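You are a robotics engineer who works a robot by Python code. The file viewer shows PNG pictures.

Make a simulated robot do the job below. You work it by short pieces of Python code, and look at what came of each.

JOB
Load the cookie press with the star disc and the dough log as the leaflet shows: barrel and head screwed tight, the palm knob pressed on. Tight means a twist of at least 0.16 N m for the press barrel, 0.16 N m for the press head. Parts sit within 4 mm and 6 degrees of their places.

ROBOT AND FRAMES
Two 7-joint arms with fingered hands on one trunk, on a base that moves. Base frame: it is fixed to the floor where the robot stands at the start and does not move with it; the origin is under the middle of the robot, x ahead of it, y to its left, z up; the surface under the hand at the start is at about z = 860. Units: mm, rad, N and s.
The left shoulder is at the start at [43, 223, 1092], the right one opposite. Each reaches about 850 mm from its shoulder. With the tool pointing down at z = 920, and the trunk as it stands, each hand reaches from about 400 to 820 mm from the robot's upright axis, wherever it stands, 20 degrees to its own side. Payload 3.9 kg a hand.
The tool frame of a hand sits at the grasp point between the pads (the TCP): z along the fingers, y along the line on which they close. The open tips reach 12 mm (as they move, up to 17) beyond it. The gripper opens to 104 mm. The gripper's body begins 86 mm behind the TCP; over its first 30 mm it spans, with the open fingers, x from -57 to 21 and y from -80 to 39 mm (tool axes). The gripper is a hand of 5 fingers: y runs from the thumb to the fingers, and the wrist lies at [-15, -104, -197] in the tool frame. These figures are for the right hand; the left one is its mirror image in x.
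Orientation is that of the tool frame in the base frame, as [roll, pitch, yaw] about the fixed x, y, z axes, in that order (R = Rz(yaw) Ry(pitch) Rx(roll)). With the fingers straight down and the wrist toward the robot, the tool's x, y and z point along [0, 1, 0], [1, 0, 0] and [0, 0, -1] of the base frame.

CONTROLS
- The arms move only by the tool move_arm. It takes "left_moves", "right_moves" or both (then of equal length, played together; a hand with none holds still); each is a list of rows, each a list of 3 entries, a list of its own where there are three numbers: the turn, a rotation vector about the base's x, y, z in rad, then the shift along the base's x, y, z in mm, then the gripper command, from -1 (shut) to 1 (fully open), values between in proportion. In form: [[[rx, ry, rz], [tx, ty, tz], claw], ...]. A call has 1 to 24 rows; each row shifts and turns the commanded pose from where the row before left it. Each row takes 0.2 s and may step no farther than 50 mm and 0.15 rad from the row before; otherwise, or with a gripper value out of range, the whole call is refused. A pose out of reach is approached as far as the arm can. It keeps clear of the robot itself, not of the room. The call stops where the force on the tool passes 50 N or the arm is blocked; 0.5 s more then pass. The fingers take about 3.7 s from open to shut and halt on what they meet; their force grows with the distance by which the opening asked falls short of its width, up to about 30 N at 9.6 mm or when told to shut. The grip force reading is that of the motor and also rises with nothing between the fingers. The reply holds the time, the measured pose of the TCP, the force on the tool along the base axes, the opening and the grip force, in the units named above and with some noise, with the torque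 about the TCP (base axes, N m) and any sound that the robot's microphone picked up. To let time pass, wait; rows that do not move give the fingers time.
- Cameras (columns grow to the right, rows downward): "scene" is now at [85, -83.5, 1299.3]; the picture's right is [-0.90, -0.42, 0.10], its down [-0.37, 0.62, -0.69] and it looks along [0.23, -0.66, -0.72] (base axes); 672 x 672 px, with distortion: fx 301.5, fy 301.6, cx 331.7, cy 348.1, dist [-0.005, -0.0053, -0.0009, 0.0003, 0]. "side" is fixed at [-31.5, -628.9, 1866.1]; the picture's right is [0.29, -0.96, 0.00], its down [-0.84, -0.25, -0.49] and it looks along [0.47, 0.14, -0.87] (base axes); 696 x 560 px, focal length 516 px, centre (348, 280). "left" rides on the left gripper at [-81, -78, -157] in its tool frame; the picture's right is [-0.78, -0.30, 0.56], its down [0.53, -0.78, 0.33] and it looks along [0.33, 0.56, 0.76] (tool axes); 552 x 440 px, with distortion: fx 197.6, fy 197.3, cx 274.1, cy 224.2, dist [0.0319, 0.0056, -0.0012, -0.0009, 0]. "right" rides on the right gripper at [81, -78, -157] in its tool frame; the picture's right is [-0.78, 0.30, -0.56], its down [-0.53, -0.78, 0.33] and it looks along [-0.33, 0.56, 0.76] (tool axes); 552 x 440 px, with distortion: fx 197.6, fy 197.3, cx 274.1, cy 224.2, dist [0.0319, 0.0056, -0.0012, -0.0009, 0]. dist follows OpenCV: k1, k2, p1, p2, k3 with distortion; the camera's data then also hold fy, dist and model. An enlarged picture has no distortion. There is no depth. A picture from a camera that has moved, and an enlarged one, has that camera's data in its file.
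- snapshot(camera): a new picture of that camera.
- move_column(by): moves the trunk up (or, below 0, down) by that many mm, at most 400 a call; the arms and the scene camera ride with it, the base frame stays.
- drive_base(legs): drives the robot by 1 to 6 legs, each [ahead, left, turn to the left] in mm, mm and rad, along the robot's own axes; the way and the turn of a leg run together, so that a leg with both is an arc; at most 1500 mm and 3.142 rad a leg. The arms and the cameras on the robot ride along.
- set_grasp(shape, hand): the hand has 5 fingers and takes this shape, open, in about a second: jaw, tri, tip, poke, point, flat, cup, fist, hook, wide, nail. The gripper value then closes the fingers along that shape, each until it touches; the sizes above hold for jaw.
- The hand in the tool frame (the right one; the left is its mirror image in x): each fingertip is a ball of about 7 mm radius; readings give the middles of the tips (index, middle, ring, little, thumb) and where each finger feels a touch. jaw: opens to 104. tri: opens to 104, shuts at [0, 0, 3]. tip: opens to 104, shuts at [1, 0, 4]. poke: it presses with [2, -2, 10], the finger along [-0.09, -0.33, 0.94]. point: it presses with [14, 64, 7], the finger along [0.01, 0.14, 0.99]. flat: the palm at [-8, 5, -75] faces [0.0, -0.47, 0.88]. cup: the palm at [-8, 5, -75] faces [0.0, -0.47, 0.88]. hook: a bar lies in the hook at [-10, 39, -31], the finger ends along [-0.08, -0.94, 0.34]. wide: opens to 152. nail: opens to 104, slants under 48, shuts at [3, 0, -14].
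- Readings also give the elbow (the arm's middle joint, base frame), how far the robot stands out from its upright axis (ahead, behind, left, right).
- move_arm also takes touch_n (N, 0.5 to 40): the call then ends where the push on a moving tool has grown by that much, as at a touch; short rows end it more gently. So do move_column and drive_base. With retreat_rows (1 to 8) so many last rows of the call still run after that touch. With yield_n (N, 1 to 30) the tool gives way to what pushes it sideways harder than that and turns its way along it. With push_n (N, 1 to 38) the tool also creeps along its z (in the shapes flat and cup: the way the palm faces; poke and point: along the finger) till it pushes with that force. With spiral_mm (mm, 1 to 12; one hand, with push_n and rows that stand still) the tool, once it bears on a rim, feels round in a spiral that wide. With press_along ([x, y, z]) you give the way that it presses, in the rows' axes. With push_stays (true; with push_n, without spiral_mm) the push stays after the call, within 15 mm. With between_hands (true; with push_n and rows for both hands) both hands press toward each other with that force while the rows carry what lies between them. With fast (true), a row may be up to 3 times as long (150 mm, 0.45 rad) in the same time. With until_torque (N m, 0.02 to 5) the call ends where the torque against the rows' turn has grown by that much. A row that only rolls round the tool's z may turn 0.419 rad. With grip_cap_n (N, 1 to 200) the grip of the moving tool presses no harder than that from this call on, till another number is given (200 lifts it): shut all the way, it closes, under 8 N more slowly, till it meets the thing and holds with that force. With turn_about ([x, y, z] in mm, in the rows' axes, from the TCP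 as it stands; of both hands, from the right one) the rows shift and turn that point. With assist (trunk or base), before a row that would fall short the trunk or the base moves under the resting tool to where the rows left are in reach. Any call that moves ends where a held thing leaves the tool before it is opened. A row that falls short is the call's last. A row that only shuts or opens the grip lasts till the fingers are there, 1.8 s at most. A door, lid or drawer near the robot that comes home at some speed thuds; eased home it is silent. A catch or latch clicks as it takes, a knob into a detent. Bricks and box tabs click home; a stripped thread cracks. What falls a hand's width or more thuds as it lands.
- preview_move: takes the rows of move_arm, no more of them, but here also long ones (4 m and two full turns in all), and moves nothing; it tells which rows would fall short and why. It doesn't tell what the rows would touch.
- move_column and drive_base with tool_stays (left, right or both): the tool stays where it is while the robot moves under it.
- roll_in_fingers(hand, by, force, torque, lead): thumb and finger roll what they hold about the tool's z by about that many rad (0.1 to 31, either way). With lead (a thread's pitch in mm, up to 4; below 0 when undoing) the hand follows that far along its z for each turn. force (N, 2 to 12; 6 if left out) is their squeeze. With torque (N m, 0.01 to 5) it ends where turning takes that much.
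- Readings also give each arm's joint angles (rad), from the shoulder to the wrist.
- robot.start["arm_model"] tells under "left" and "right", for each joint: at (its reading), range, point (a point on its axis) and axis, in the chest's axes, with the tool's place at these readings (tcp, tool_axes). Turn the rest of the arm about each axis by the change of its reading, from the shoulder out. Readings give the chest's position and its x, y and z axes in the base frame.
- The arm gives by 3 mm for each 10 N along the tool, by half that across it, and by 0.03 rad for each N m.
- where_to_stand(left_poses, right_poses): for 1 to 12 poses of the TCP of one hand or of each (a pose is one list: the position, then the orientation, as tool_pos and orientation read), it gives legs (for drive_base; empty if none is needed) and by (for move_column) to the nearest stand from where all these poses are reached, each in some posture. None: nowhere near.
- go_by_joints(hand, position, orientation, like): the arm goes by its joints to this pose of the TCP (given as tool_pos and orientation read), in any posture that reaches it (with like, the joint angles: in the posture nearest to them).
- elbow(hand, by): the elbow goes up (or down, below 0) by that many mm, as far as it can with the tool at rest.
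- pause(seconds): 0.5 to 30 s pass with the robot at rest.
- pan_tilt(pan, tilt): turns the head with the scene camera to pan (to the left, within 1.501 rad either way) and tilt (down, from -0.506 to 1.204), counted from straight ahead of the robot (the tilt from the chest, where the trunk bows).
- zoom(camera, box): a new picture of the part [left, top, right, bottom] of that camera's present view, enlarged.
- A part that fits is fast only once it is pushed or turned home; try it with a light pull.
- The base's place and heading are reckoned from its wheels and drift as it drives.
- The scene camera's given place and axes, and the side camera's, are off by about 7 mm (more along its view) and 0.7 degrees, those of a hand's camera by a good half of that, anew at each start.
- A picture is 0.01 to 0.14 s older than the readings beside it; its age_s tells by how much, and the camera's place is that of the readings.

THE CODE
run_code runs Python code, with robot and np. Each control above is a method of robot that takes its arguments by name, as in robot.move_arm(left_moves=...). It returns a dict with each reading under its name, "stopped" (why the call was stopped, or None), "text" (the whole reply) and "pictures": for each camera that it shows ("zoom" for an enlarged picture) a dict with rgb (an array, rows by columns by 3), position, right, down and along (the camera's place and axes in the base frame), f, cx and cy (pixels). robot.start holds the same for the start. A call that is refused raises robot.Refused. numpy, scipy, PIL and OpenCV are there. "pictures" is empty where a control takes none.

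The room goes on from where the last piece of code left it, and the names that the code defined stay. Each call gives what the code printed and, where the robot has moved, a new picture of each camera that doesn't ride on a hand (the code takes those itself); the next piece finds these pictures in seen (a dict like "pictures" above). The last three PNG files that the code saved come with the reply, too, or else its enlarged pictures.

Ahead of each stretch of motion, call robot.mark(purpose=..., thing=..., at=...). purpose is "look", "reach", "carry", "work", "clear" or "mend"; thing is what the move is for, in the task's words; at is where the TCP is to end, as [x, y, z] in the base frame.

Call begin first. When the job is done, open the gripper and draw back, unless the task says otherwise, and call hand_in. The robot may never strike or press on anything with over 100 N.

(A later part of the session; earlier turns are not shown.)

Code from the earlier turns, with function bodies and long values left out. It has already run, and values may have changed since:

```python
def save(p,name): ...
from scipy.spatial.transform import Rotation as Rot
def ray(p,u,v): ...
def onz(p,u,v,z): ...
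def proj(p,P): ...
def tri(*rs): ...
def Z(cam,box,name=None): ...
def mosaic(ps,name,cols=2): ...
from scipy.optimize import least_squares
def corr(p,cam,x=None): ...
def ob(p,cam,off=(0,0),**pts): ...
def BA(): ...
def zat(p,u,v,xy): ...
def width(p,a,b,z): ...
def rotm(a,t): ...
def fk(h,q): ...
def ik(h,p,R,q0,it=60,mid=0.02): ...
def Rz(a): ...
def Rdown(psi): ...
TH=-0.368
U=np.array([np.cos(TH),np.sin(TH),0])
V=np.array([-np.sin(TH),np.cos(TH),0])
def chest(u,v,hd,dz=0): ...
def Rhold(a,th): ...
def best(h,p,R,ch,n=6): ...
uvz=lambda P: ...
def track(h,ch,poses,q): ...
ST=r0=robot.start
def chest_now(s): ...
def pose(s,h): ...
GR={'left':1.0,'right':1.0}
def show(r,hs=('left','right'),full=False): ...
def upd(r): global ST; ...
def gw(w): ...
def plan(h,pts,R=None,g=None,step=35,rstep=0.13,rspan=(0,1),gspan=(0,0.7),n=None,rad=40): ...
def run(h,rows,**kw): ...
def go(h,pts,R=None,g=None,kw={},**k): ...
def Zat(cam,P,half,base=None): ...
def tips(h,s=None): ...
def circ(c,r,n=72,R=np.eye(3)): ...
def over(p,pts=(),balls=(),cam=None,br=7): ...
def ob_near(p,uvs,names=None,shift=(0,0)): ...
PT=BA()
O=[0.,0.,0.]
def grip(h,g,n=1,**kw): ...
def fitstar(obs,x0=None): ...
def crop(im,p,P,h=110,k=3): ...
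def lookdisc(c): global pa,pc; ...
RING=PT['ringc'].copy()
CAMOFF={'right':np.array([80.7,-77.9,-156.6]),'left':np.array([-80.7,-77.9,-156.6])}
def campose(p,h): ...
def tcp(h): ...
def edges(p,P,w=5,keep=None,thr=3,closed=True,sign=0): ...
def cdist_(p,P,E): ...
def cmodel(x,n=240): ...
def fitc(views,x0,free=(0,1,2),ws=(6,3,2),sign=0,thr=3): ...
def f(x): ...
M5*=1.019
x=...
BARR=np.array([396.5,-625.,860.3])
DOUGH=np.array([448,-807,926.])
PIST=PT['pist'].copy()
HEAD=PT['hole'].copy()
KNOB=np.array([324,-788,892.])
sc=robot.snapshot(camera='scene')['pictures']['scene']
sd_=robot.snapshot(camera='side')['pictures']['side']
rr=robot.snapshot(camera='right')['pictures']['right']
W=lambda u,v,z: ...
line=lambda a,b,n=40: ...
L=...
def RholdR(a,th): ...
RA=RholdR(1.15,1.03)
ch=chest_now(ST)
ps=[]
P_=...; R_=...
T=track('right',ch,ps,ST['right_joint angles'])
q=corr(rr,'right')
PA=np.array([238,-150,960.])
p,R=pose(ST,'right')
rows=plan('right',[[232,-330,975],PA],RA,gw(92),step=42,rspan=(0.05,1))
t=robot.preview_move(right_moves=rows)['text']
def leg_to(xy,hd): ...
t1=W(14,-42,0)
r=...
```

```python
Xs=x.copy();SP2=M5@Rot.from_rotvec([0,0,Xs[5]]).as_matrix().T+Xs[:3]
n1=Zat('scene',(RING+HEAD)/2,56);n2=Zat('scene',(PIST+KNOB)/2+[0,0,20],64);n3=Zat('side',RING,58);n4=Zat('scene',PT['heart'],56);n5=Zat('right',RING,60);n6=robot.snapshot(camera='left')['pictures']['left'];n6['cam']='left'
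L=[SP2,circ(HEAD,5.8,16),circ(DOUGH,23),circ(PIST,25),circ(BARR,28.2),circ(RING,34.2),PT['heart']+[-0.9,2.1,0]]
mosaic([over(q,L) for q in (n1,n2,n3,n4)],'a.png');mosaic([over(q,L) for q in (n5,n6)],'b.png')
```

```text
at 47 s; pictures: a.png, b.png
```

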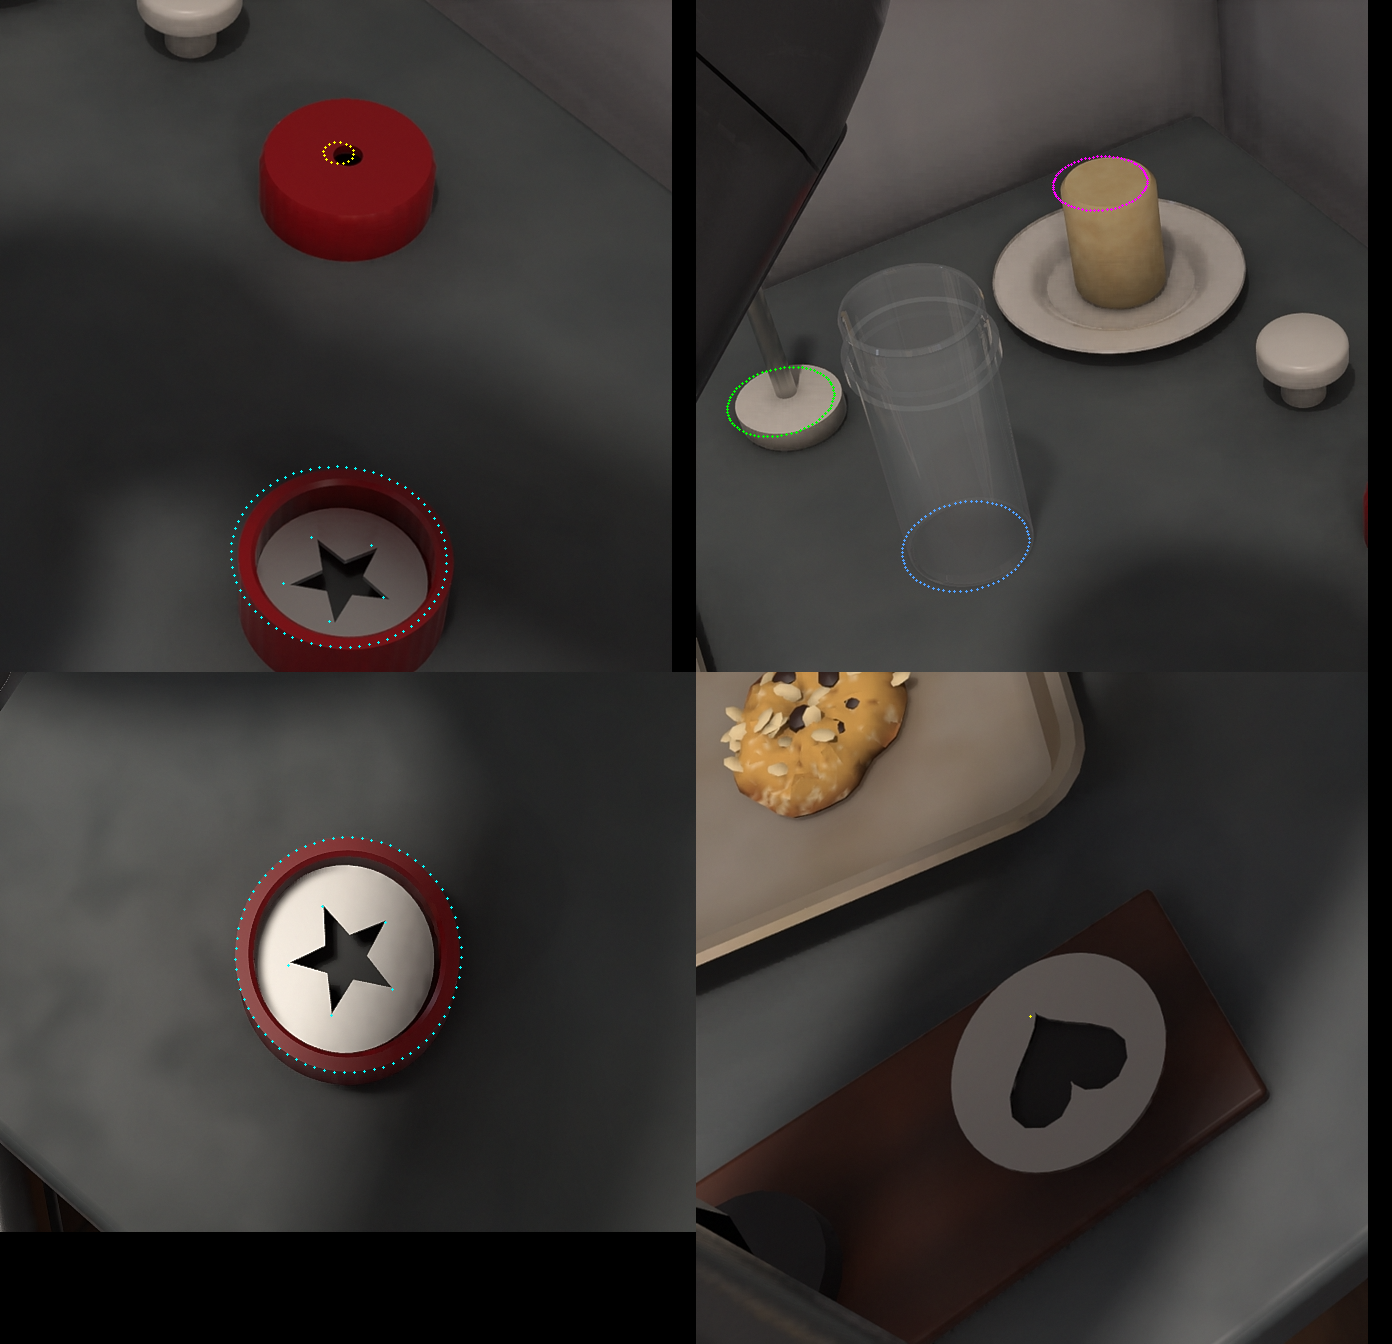

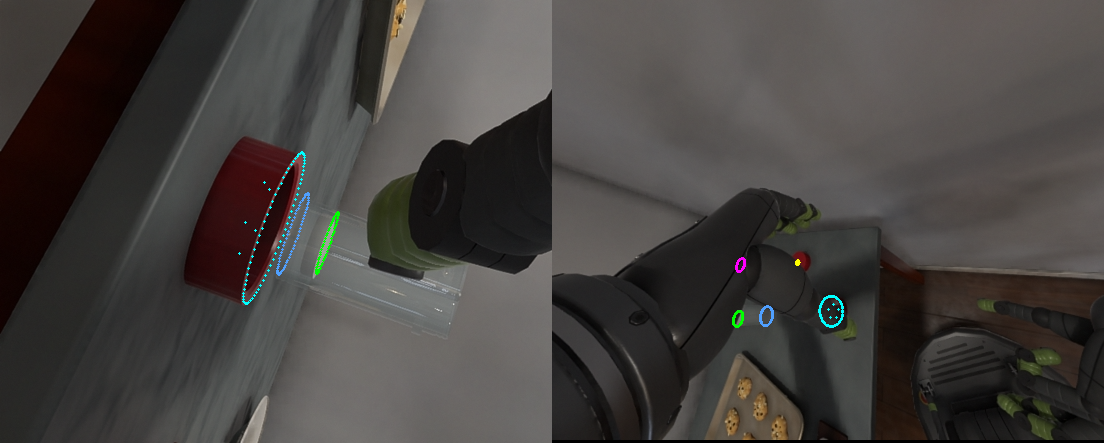

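```python
s3=corr(n3,'side');SPw=np.array([onz(s3,u,v-672,877.2) for u,v in [(324,905),(387,921),(394,989),(331,1014),(289,962)]])
prs=[(n1,HEAD,(348,156)),(n2,PIST,(91,399)),(n4,PT['heart']+[-0.9,2.1,0],(339,341))]
uvs=np.array([(318,539),(378,545),(389,599),(335,622),(290,584)],float)
for P in SPw: prs.append((n1,P,uvs[np.linalg.norm(uvs-proj(corr(n1,'scene'),P),axis=1).argmin()]))
BC=np.array([-40.5,-207,0])
Tf=lambda y,P:(np.array(P)-BC)@Rz(y[2]).T+BC+[y[0],y[1],0]
s=least_squares(lambda y:np.concatenate([(proj(corr(p,'scene'),Tf(y,P))[0]-uv)*(1 if i<3 else .45) for i,(p,P,uv) in enumerate(prs)]),[0,0,0],x_scale='jac');DR=s.x;print(DR*[1,1,1000],s.fun.round(1))
corr0=corr
def corr(p,cam,x=None):
    q=corr0(p,cam,x)
    if cam=='side':
        q['position']=Tf(DR,q['position'])
        for k in('right','down','along'): q[k]=Rz(DR[2])@q[k]
    return q
RING,HEAD,PIST,BARR,DOUGH,KNOB=[Tf(DR,P) for P in (RING,HEAD,PIST,BARR+[0.6,-1,0],DOUGH,KNOB)]
print(RING,HEAD,PIST,BARR,DOUGH,KNOB)
AH=TH-0.2;THH=1.03;RH=RholdR(AH,THH);av=np.array([np.cos(AH),np.sin(AH),0])
HOLD=np.r_[RING[:2],877.8]-3.5*av;PRE=HOLD-RH[:,2]*75
ch=chest_now(ST);q0=np.array(ST['right_joint angles'])
for like in ([1.0,0.5,-1.2,1.9,1.5,-0.6,-1.8],[0.7,0.35,-0.9,1.9,1.3,-0.9,-1.8],[0.5,0.2,-0.7,1.9,1.2,-1.1,-1.8]):
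    q1,e,P=ik('right',ch[1].T@(PRE-ch[0]),ch[1].T@RH,like,mid=0)
    q2,e2,P2=ik('right',ch[1].T@(HOLD-ch[0]),ch[1].T@RH,q1,mid=0)
    print(q1.round(2),round(e,2),'hold elbow',uvz(ch[1]@P2[3]+ch[0]))
    for t in np.linspace(0,1,6):
        tt,Q,P,A=fk('right',q0+(q1-q0)*t);w=lambda X:uvz(ch[1]@X+ch[0]);print('   ',w(P[3]),w(P[5]),w(tt),w(tt+Q@CAMOFF['right']))
```

```text
[ 0.04   0.728 -6.339] [-0.8 -1.6  1.9  0.4 -0.5  1.3 -0.  -0.6 -0.  -0.9  0.5  0.   0.1 -0.2 -0.5 -0. ]
[ 129.875 -579.378  888.096] [ 219.494 -742.363  884.695] [ 521.53  -647.926  872.784] [ 394.475 -628.037  860.3  ] [ 444.227 -809.356  926.   ] [ 320.349 -789.571  892.   ]
[ 0.92  0.66 -1.26  2.12  1.43 -0.62 -1.65] 0.0 hold elbow [-152. -609.  977.]
    [-414. -536. 1153.] [-131. -612. 1077.] [  20. -493.  963.] [-148. -587.  974.]
    [-380. -573. 1132.] [ -87. -614. 1066.] [  51. -503.  928.] [-115. -595.  964.]
    [-341. -601. 1104.] [ -42. -607. 1054.] [  94. -509.  905.] [ -74. -592.  952.]
    [-298. -618. 1070.] [   2. -594. 1043.] [ 146. -507.  895.] [ -27. -579.  941.]
    [-254. -623. 1034.] [  45. -574. 1035.] [ 205. -497.  899.] [  24. -555.  932.]
    [-210. -616.  997.] [  84. -551. 1031.] [ 263. -480.  916.] [  75. -522.  928.]
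[ 0.6   0.51 -0.89  2.12  1.33 -0.94 -1.74] 0.0 hold elbow [-145. -550.  913.]
    [-414. -536. 1153.] [-131. -612. 1077.] [  20. -493.  963.] [-148. -587.  974.]
    [-374. -578. 1124.] [ -79. -612. 1066.] [  50. -491.  928.] [-107. -596.  964.]
    [-330. -602. 1081.] [ -28. -601. 1054.] [  95. -488.  906.] [ -60. -592.  952.]
    [-284. -607. 1029.] [  17. -585. 1044.] [ 151. -481.  897.] [ -11. -576.  940.]
    [-240. -592.  974.] [  55. -566. 1036.] [ 210. -477.  902.] [  35. -551.  932.]
    [-199. -557.  924.] [  84. -551. 1031.] [ 263. -480.  916.] [  75. -522.  928.]
[ 0.43  0.36 -0.67  2.12  1.26 -1.17 -1.81] 0.0 hold elbow [-127. -501.  880.]
    [-414. -536. 1153.] [-131. -612. 1077.] [  20. -493.  963.] [-148. -587.  974.]
    [-367. -582. 1117.] [ -70. -609. 1066.] [  52. -481.  929.] [ -98. -597.  964.]
    [-316. -605. 1062.] [ -13. -595. 1055.] [ 100. -470.  908.] [ -43. -591.  952.]
    [-266. -599.  998.] [  33. -575. 1047.] [ 159. -461.  902.] [   8. -573.  943.]
    [-219. -564.  935.] [  65. -559. 1041.] [ 218. -462.  910.] [  48. -548.  936.]
    [-176. -505.  883.] [  84. -551. 1031.] [ 263. -480.  916.] [  75. -522.  928.]
at 47 s; pictures: none, as the robot has not moved
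```

```python
robot.mark(purpose='reach',thing='press barrel',at=[BARR[0],BARR[1],985])
r=upd(robot.set_grasp(shape='tri',hand='left'));GR['left']=1.0
rows=plan('left',[[BARR[0]-20,BARR[1],1100],[BARR[0],BARR[1],1025]],Rdown(-1.4),gw(82),step=45);t=robot.preview_move(left_moves=rows)['text'];print(t)
assert t.startswith('every')
r=run('left',rows);show(r,['left'],True)
robot.mark(purpose='reach',thing='press ring',at=list(HOLD))
r=upd(robot.set_grasp(shape='jaw',hand='right'));GR['right']=1.0
PRE=HOLD-RH[:,2]*90
r=upd(robot.go_by_joints(hand='right',position=list(map(float,PRE)),orientation=list(map(float,Rot.from_matrix(RH).as_euler('xyz'))),like=[0.55,0.48,-0.85,2.12,1.31,-1.0,-1.75]));show(r,['right'],True)
def BARC(b): return [circ(b,28.3),circ(b+[0,0,132],28.3),circ(b+[0,0,112],31.3)]
pa=Zat('left',BARR+[0,0,90],95);pb=Zat('scene',BARR+[0,0,90],64);pc=Zat('side',BARR+[0,0,90],70);pd=Zat('right',RING,90)
mosaic([over(q,BARC(BARR),tips('left')[[0,1,4]]) for q in (pa,pc)]+[over(pd,[circ(RING,34.2),circ(RING-[0,0,28],34.2)],tips('right')),over(pb,BARC(BARR),tips('left')[[0,1,4]])],'a.png')
```

```text
every row is in reach
left fingertips at the last pose, as now bent (base frame): [[397.0, -686.0, 1022.0], [414.0, -684.0, 1021.0], [419.0, -617.0, 1074.0], [430.0, -612.0, 1081.0], [385.0, -570.0, 1023.0]]
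t 51.7 stopped: None
  ! left joints allow a turn about the tool's z of: [3.142, -2.618]
left [ 395.9 -627.9 1025.5] psi -1.400 z [ 0.003 -0.    -1.   ] F [0.1, 0.1, -1.2] T [0.02, -0.03, 0.01] w 82.6 gf 0.0
   tips [[-9.3, 47.8, 3.3], [9.5, 47.9, 4.3], [25.5, -7.5, -54.8], [35.6, -8.1, -62.1], [0.8, -49.0, 3.4]] {"left joints allow a turn about the tool's z of": [3.142, -2.618]}
   q [1.751, 1.358, -1.536, 1.941, 1.269, -1.194, 0.668] elbow uvz [ 558.  -46. 1176.] chest [-48.2, -192.9, 1165.5]
t 55.5 stopped: None
right [  61.7 -536.5  923.4] psi 1.002 z [ 0.723 -0.463 -0.513] F [0.2, 0.2, -0.4] T [0.0, -0.02, -0.01] w 96.8 gf 0.0
   tips [[6.0, 57.8, 2.5], [-11.2, 58.9, 4.0], [-27.0, 59.7, 0.0], [-42.1, 57.2, -19.4], [0.1, -60.2, 2.1]] {}
   q [0.777, 0.656, -1.087, 2.175, 1.4, -0.749, -1.672] elbow uvz [-224. -595.  968.] chest [-45.2, -194.0, 1167.4]
at 56 s; pictures: scene, side, a.png
```

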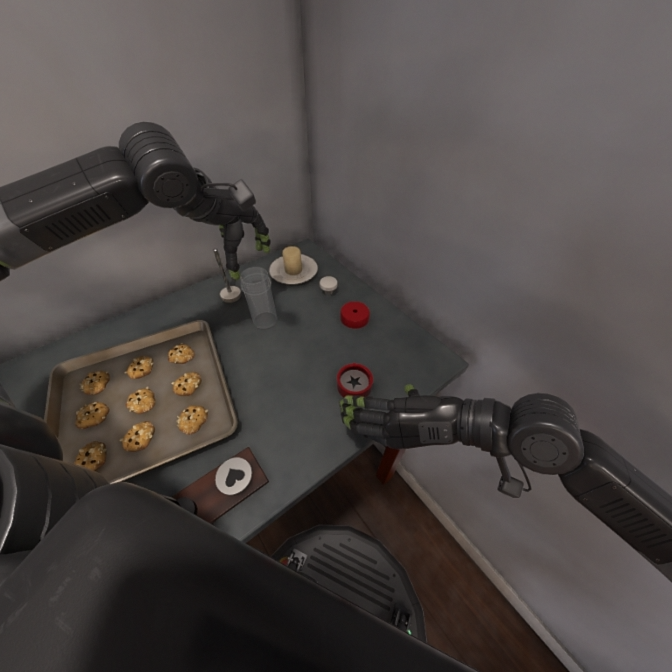

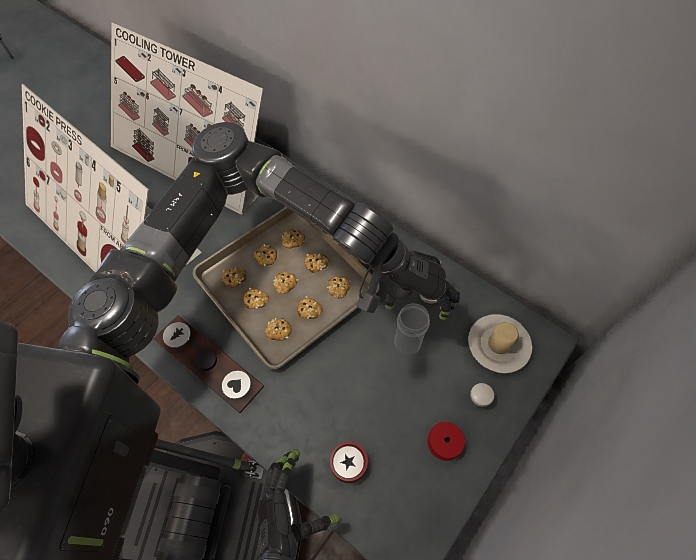

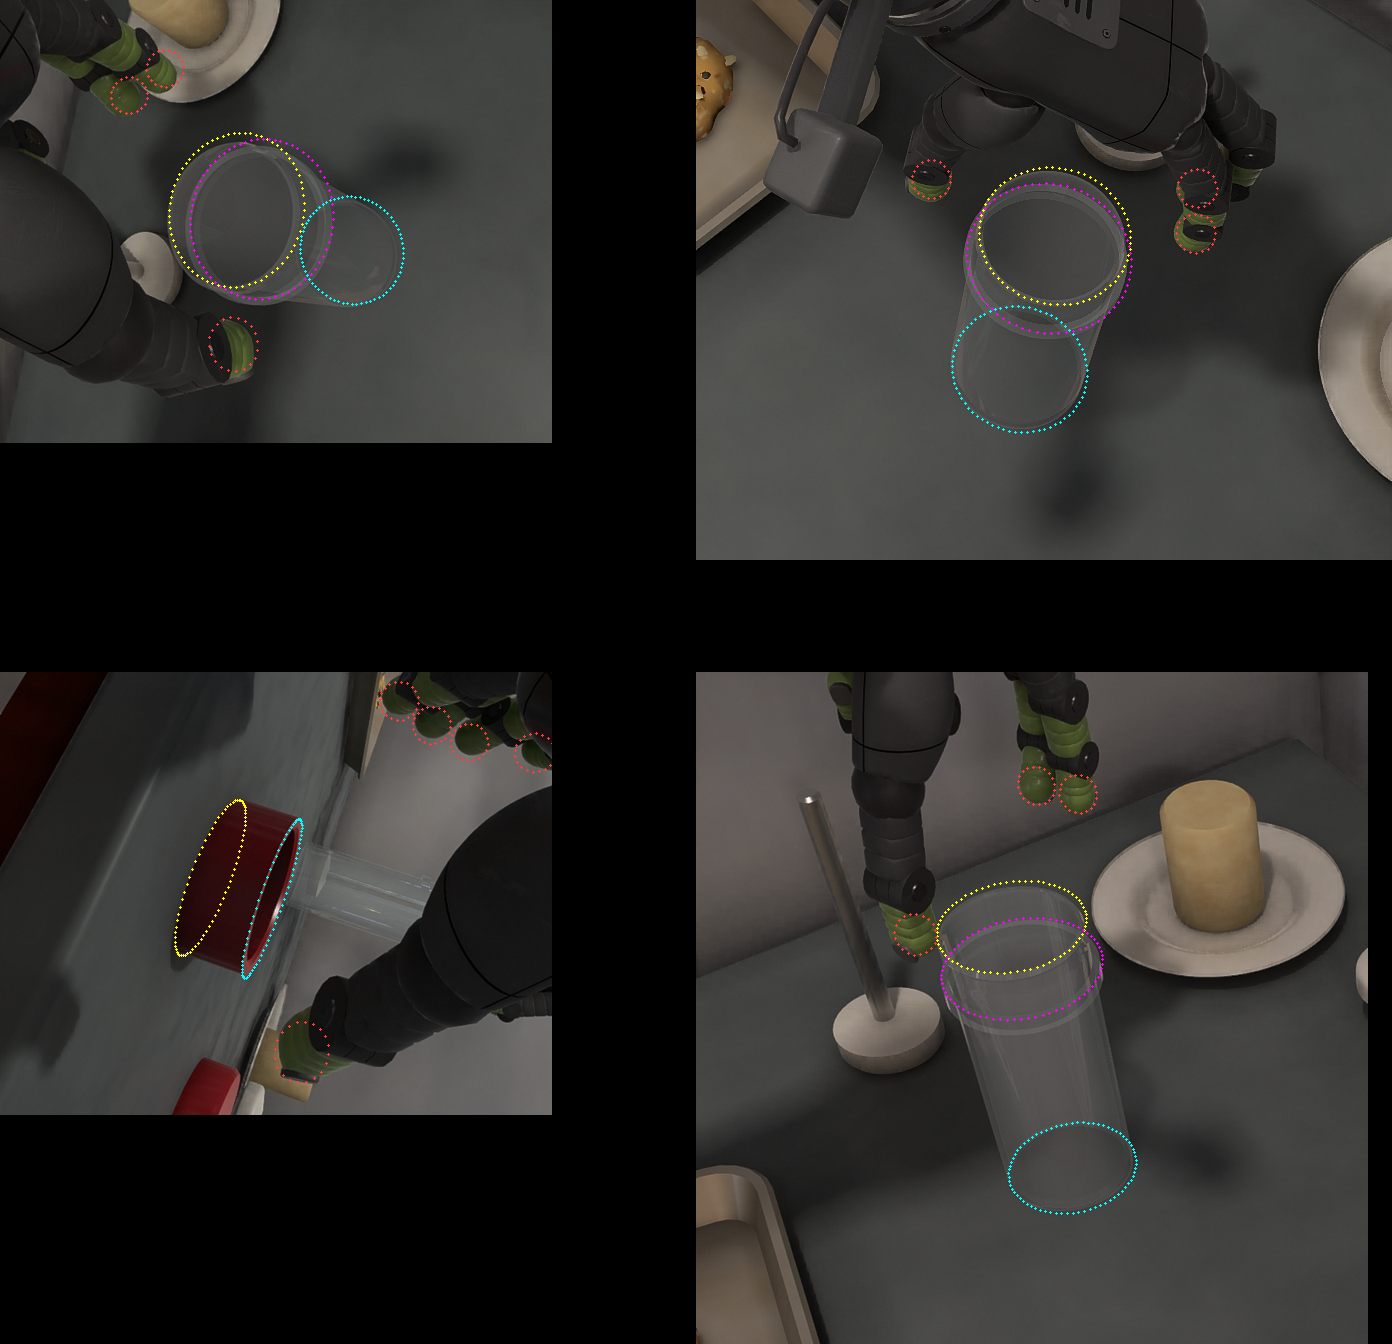

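```python
BARR=BARR+[-1,1.3,0]
r=go('right',[HOLD+[0,0,0.8]],RH,gw(82),step=25,gspan=(0.3,1))
pd=Zat('right',RING,90);pb=Zat('scene',RING,56);pc=Zat('side',RING,58)
mosaic([over(q,[circ(RING,34.2),circ(RING-[0,0,28],34.2)],tips('right')) for q in (pd,pc,pb)],'a.png');print(tips('right')-[RING[0],RING[1],860])
```

```text
t 59.6 stopped: None
  ! right joints allow a turn about the tool's z of: [1.745, -3.84]
right [ 127.6 -577.2  878.3] psi 1.005 z [ 0.723 -0.462 -0.514] F [0.3, 0.1, 0.3] T [-0.01, 0.01, -0.02] w 84.0 gf 0.0
   tips [[6.4, 48.1, 5.2], [-11.6, 49.5, 4.3], [-27.4, 49.0, -0.1], [-42.8, 49.0, -15.1], [0.5, -44.6, 4.0]] {"right joints allow a turn about the tool's z of": [1.745, -3.84]}
   q [0.799, 0.435, -1.147, 1.859, 1.428, -0.726, -1.831] elbow uvz [-153. -587.  949.] chest [-44.7, -194.2, 1167.4]
[[ 24.495  42.118   9.95 ]
 [ 32.435  38.804  25.848]
 [ 35.868  36.104  41.664]
 [ 31.732  38.829  62.584]
 [-23.522 -37.175  15.989]]
at 60 s; pictures: scene, side, a.png
```

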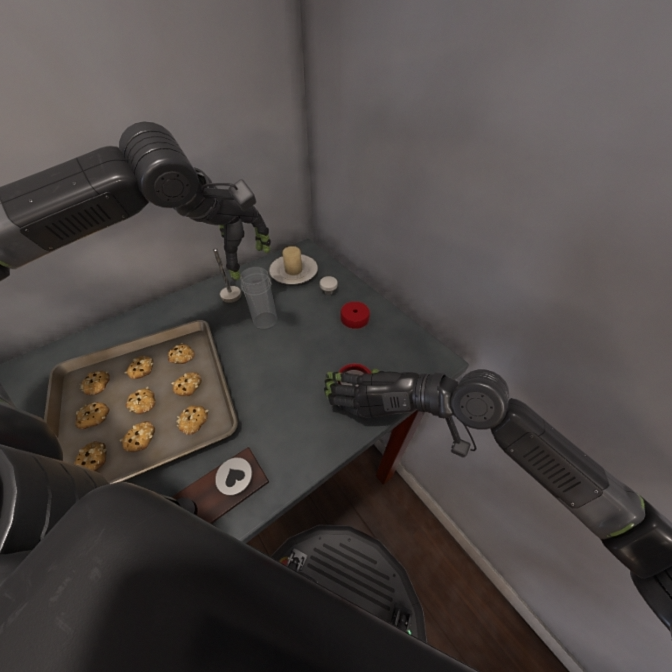

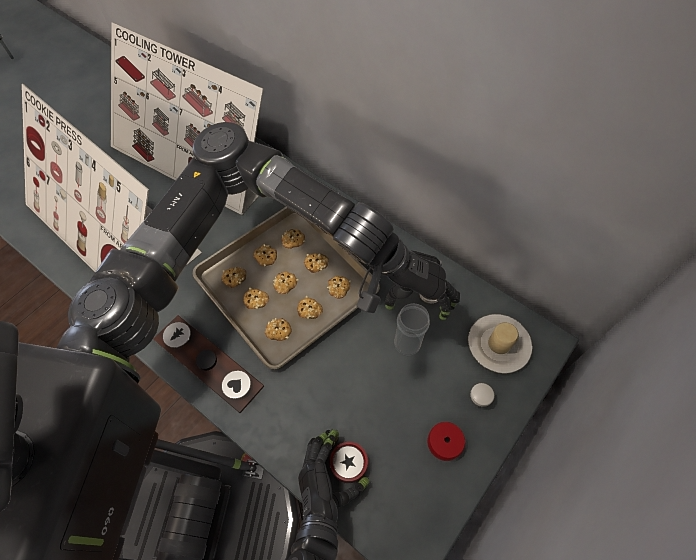

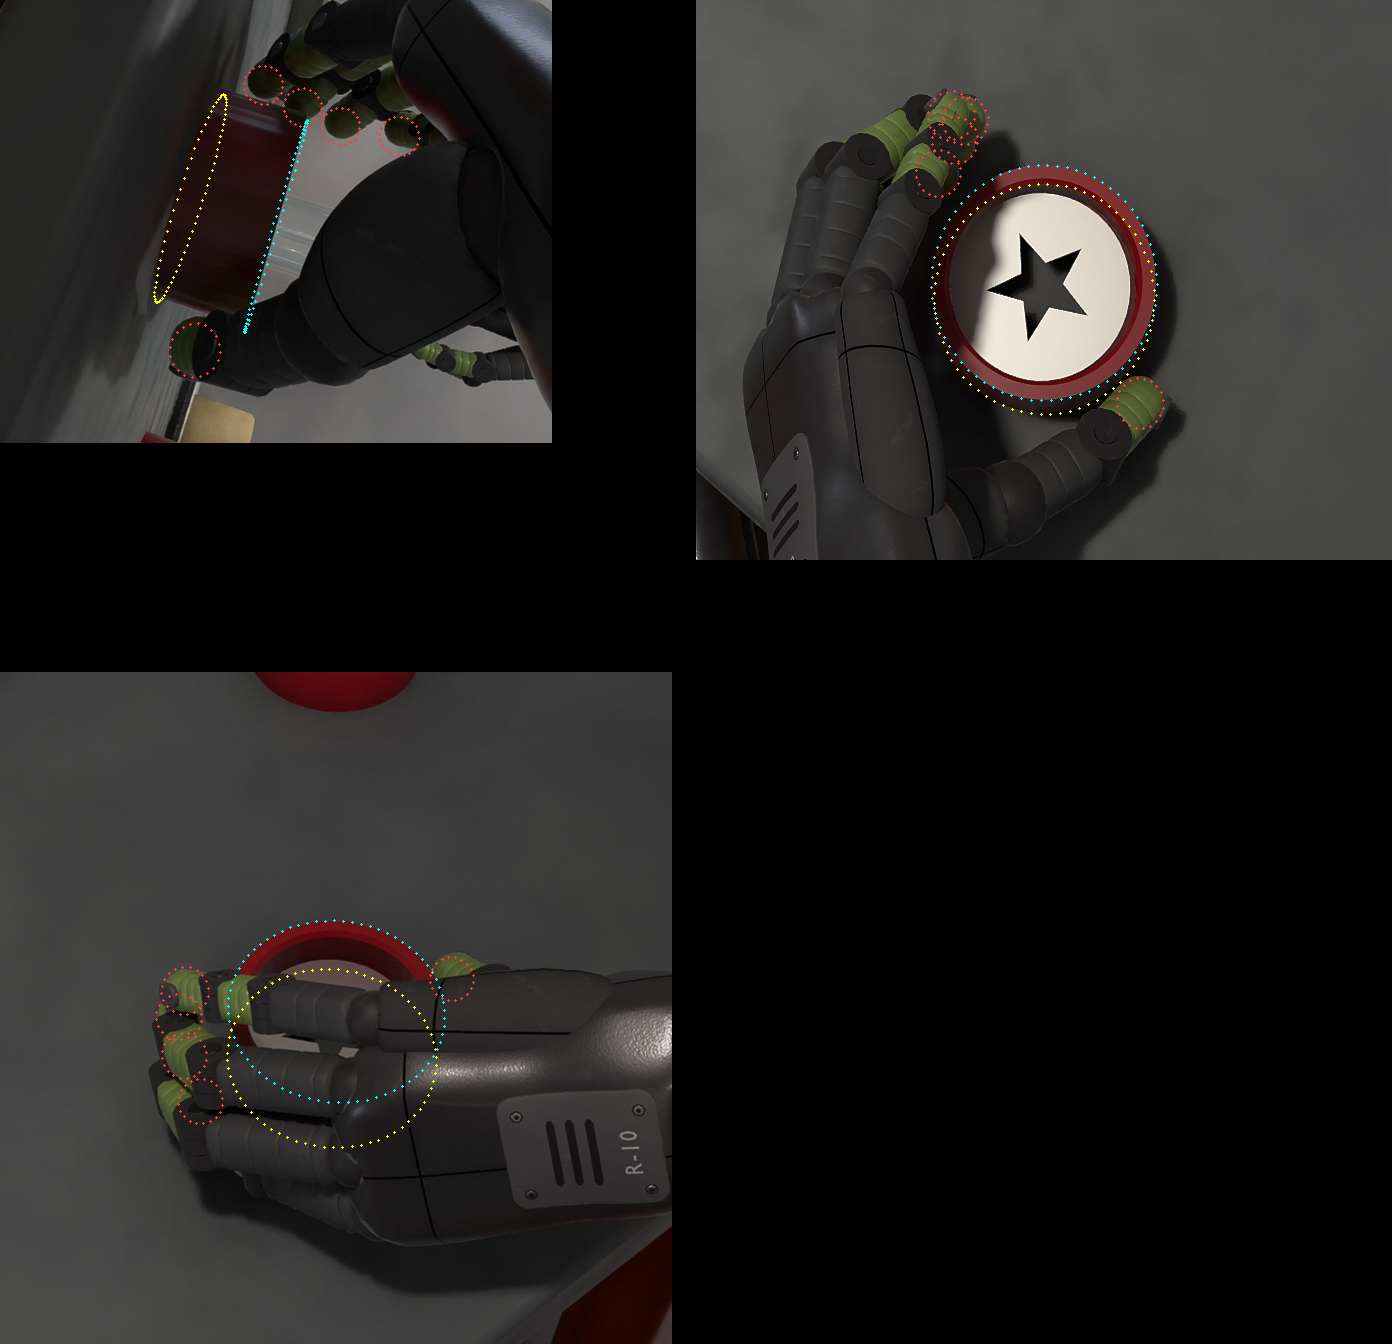

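```python
r=run('right',[[O,[-0.4,-0.6,-0.9],gw(76)],[O,O,gw(63)],[O,O,gw(63)]],grip_cap_n=200);show(r,['right'])
pd=Zat('right',RING,90);pb=Zat('scene',RING,56);pc=Zat('side',RING,58)
mosaic([over(q,[circ(RING,34.2),circ(RING-[0,0,28],34.2),circ(RING+[0,0,35],28.3)],tips('right')) for q in (pd,pc)],'a.png');d=tips('right')-[RING[0],RING[1],860];print(d,np.linalg.norm(d[:,:2],axis=1))
```

```text
t 61.4 stopped: None
  ! right joints allow a turn about the tool's z of: [1.745, -3.84]
right [ 127.5 -577.1  877.8] psi 1.005 z [ 0.723 -0.462 -0.514] F [-0.1, 0.7, 0.1] T [0.02, 0.01, 0.0] w 64.1 gf 3.3
   tips [[6.4, 40.2, 4.5], [-10.9, 40.1, 4.0], [-27.4, 34.2, 0.1], [-42.9, 35.3, -11.6], [-0.4, -38.5, 3.1]] {'right_mean force': [0.1, 0.35, 0.07], 'right_touch': [[6.2, 33.9, 4.1], [-10.7, 33.8, 4.6], None, None, [0.6, -31.9, 2.5]], "right joints allow a turn about the tool's z of": [1.745, -3.84]}
[[ 19.652  35.874   9.84 ]
 [ 26.772  31.301  24.938]
 [ 27.975  23.62   41.119]
 [ 26.858  25.723  60.424]
 [-20.609 -31.757  16.7  ]] [40.904 41.188 36.613 37.189 37.858]
at 61 s; pictures: scene, side, a.png
```

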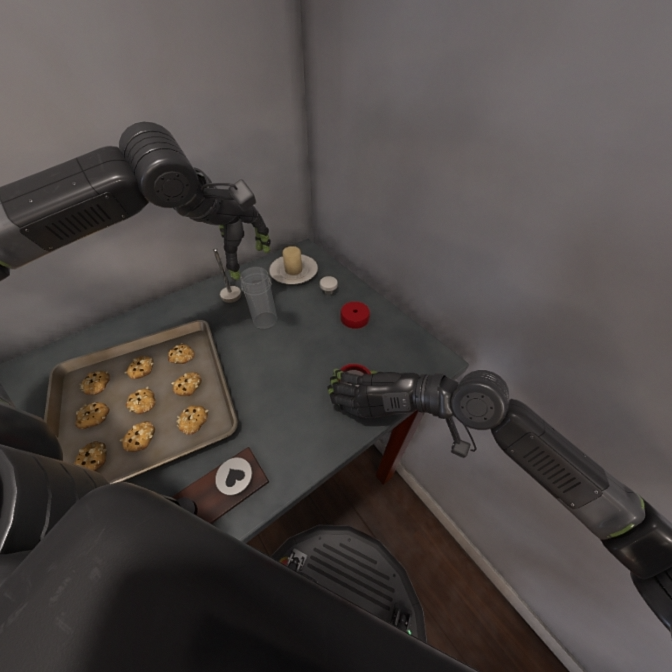

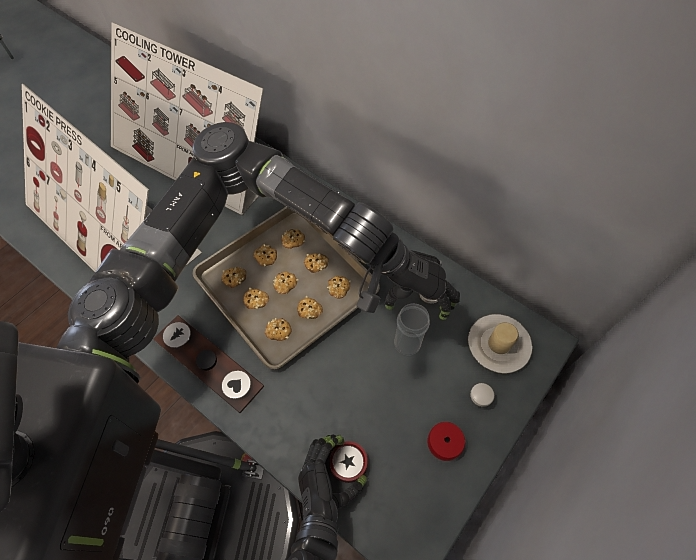

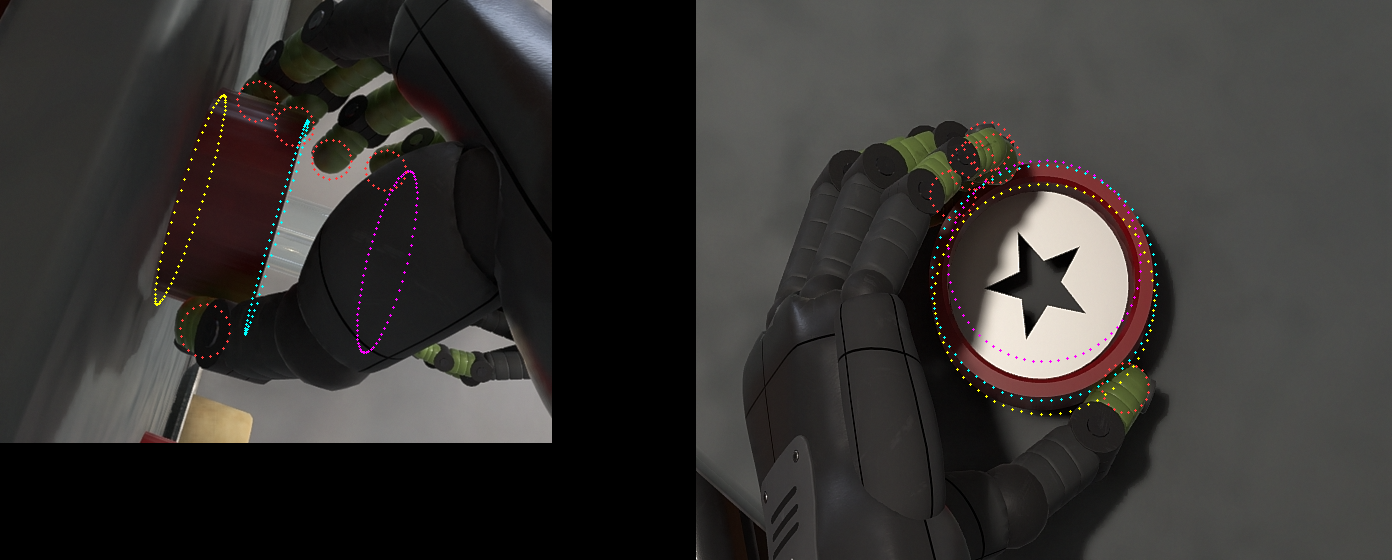

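```python
RT=fitc([(pc,lambda u,v:u>335 and v<345 or (v>370 and u<385))],np.r_[RING+[0.5,0.8,0],0,0,34.1],(0,1),ws=(3,2));print(RT[:2]-RING[:2]);RING0=RING.copy();RING=RT[:3].copy();RINGREF=pc
RL=Rdown(-1.4);tgt=np.r_[BARR[:2],986.]-RL@[0,0.5,0]
robot.mark(purpose='reach',thing='press barrel',at=list(tgt))
def sync(h):
    p,R=tcp(h);p0,R0_=pose(ST,h);ST[h+'_tool_pos']=list((p+p0)/2);return (p+p0)/2
print(sync('left'))
r=go('left',[tgt],RL,gw(68),step=14,gspan=(0.3,1))
pa=Zat('left',BARR+[0,0,110],80);pb=Zat('scene',BARR+[0,0,90],64);pc=Zat('side',BARR+[0,0,90],58)
mosaic([over(q,BARC(BARR),tips('left')[[0,1,4]]) for q in (pa,pc)],'a.png')
```

```text
fit [ 130.469 -578.093  888.096    0.       0.      34.1  ] n [64] med 0.02
[0.594 1.285]
[ 397.057 -628.205 1024.635]
t 63.3 stopped: None
  ! left joints allow a turn about the tool's z of: [3.316, -2.618]
left [ 390.9 -626.   986.6] psi -1.400 z [-0.005 -0.004 -1.   ] F [0.0, -0.8, -0.4] T [-0.04, -0.02, -0.02] w 68.2 gf 0.0
   tips [[-9.1, 41.2, 3.9], [9.0, 40.5, 3.6], [25.5, -7.5, -54.8], [37.0, -8.2, -62.5], [-0.1, -41.2, 2.9]] {"left joints allow a turn about the tool's z of": [3.316, -2.618]}
   q [1.667, 1.372, -1.567, 1.976, 1.192, -1.103, 0.726] elbow uvz [ 556.  -44. 1171.] chest [-44.8, -194.2, 1167.4]
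at 63 s; pictures: scene, side, a.png
```

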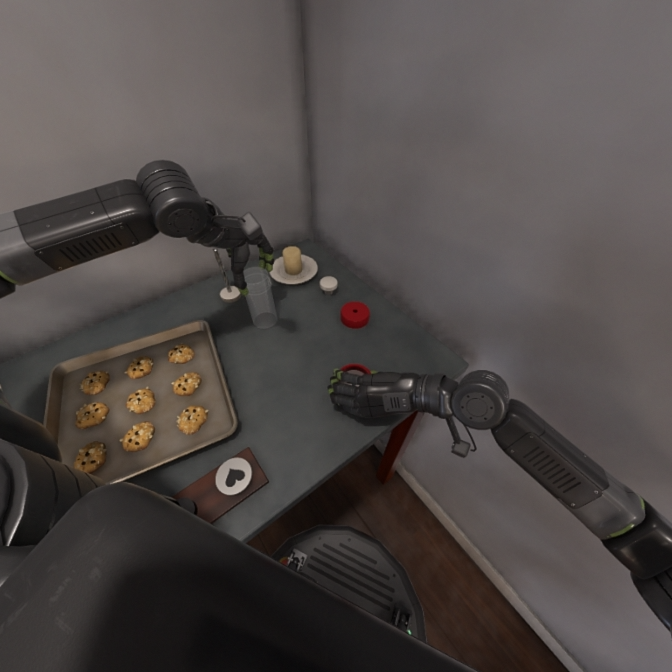

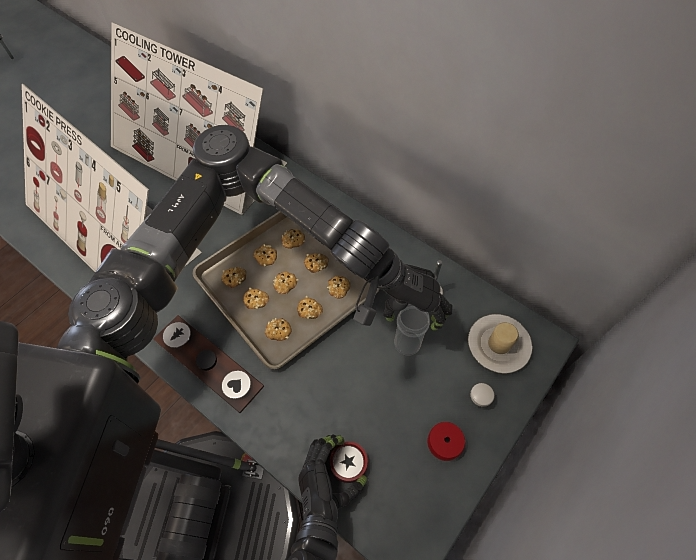

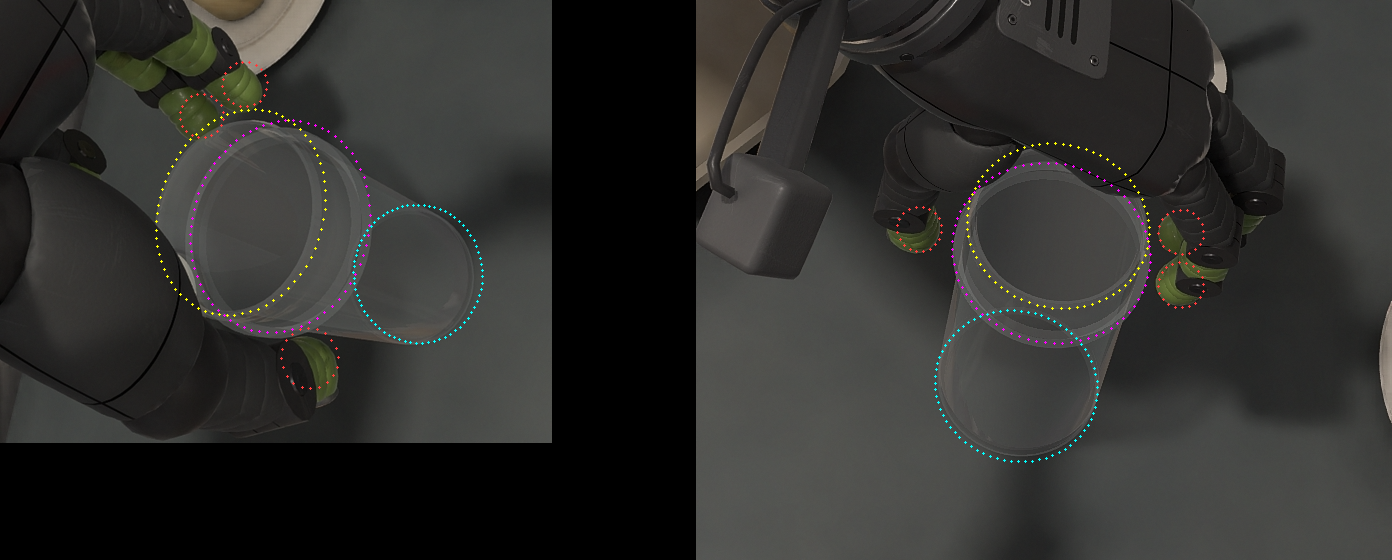

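```python
r=run('left',[[O,[2.2,-0.6,0],gw(62)],[O,O,gw(46)],[O,O,gw(46)]],grip_cap_n=14);show(r,['left'])
pa=Zat('left',BARR+[0,0,110],80);pb=Zat('scene',BARR+[0,0,70],56);pc=Zat('side',BARR+[0,0,90],58);pd=Zat('right',BARR+[0,0,60],46)
mosaic([over(q,BARC(BARR),tips('left')[[0,1,4]]) for q in (pa,pc,pd,pb)],'a.png')
```

```text
t 65.2 stopped: None
  ! left joints allow a turn about the tool's z of: [3.316, -2.618]
left [ 393.4 -626.3  987.3] psi -1.400 z [-0.005 -0.004 -1.   ] F [-0.3, 0.1, 1.3] T [-0.01, 0.02, 0.0] w 47.6 gf 6.2
   tips [[-9.7, 31.2, 4.1], [9.0, 32.4, 4.0], [25.4, -7.6, -61.7], [35.2, -7.2, -67.1], [0.3, -32.9, 2.7]] {'left_mean force': [0.13, -0.18, -0.01], 'left_touch': [[-6.9, 25.3, 3.8], [7.0, 28.0, 3.6], None, None, [0.1, -28.7, 2.3]], "left joints allow a turn about the tool's z of": [3.316, -2.618]}
at 65 s; pictures: scene, side, a.png
```

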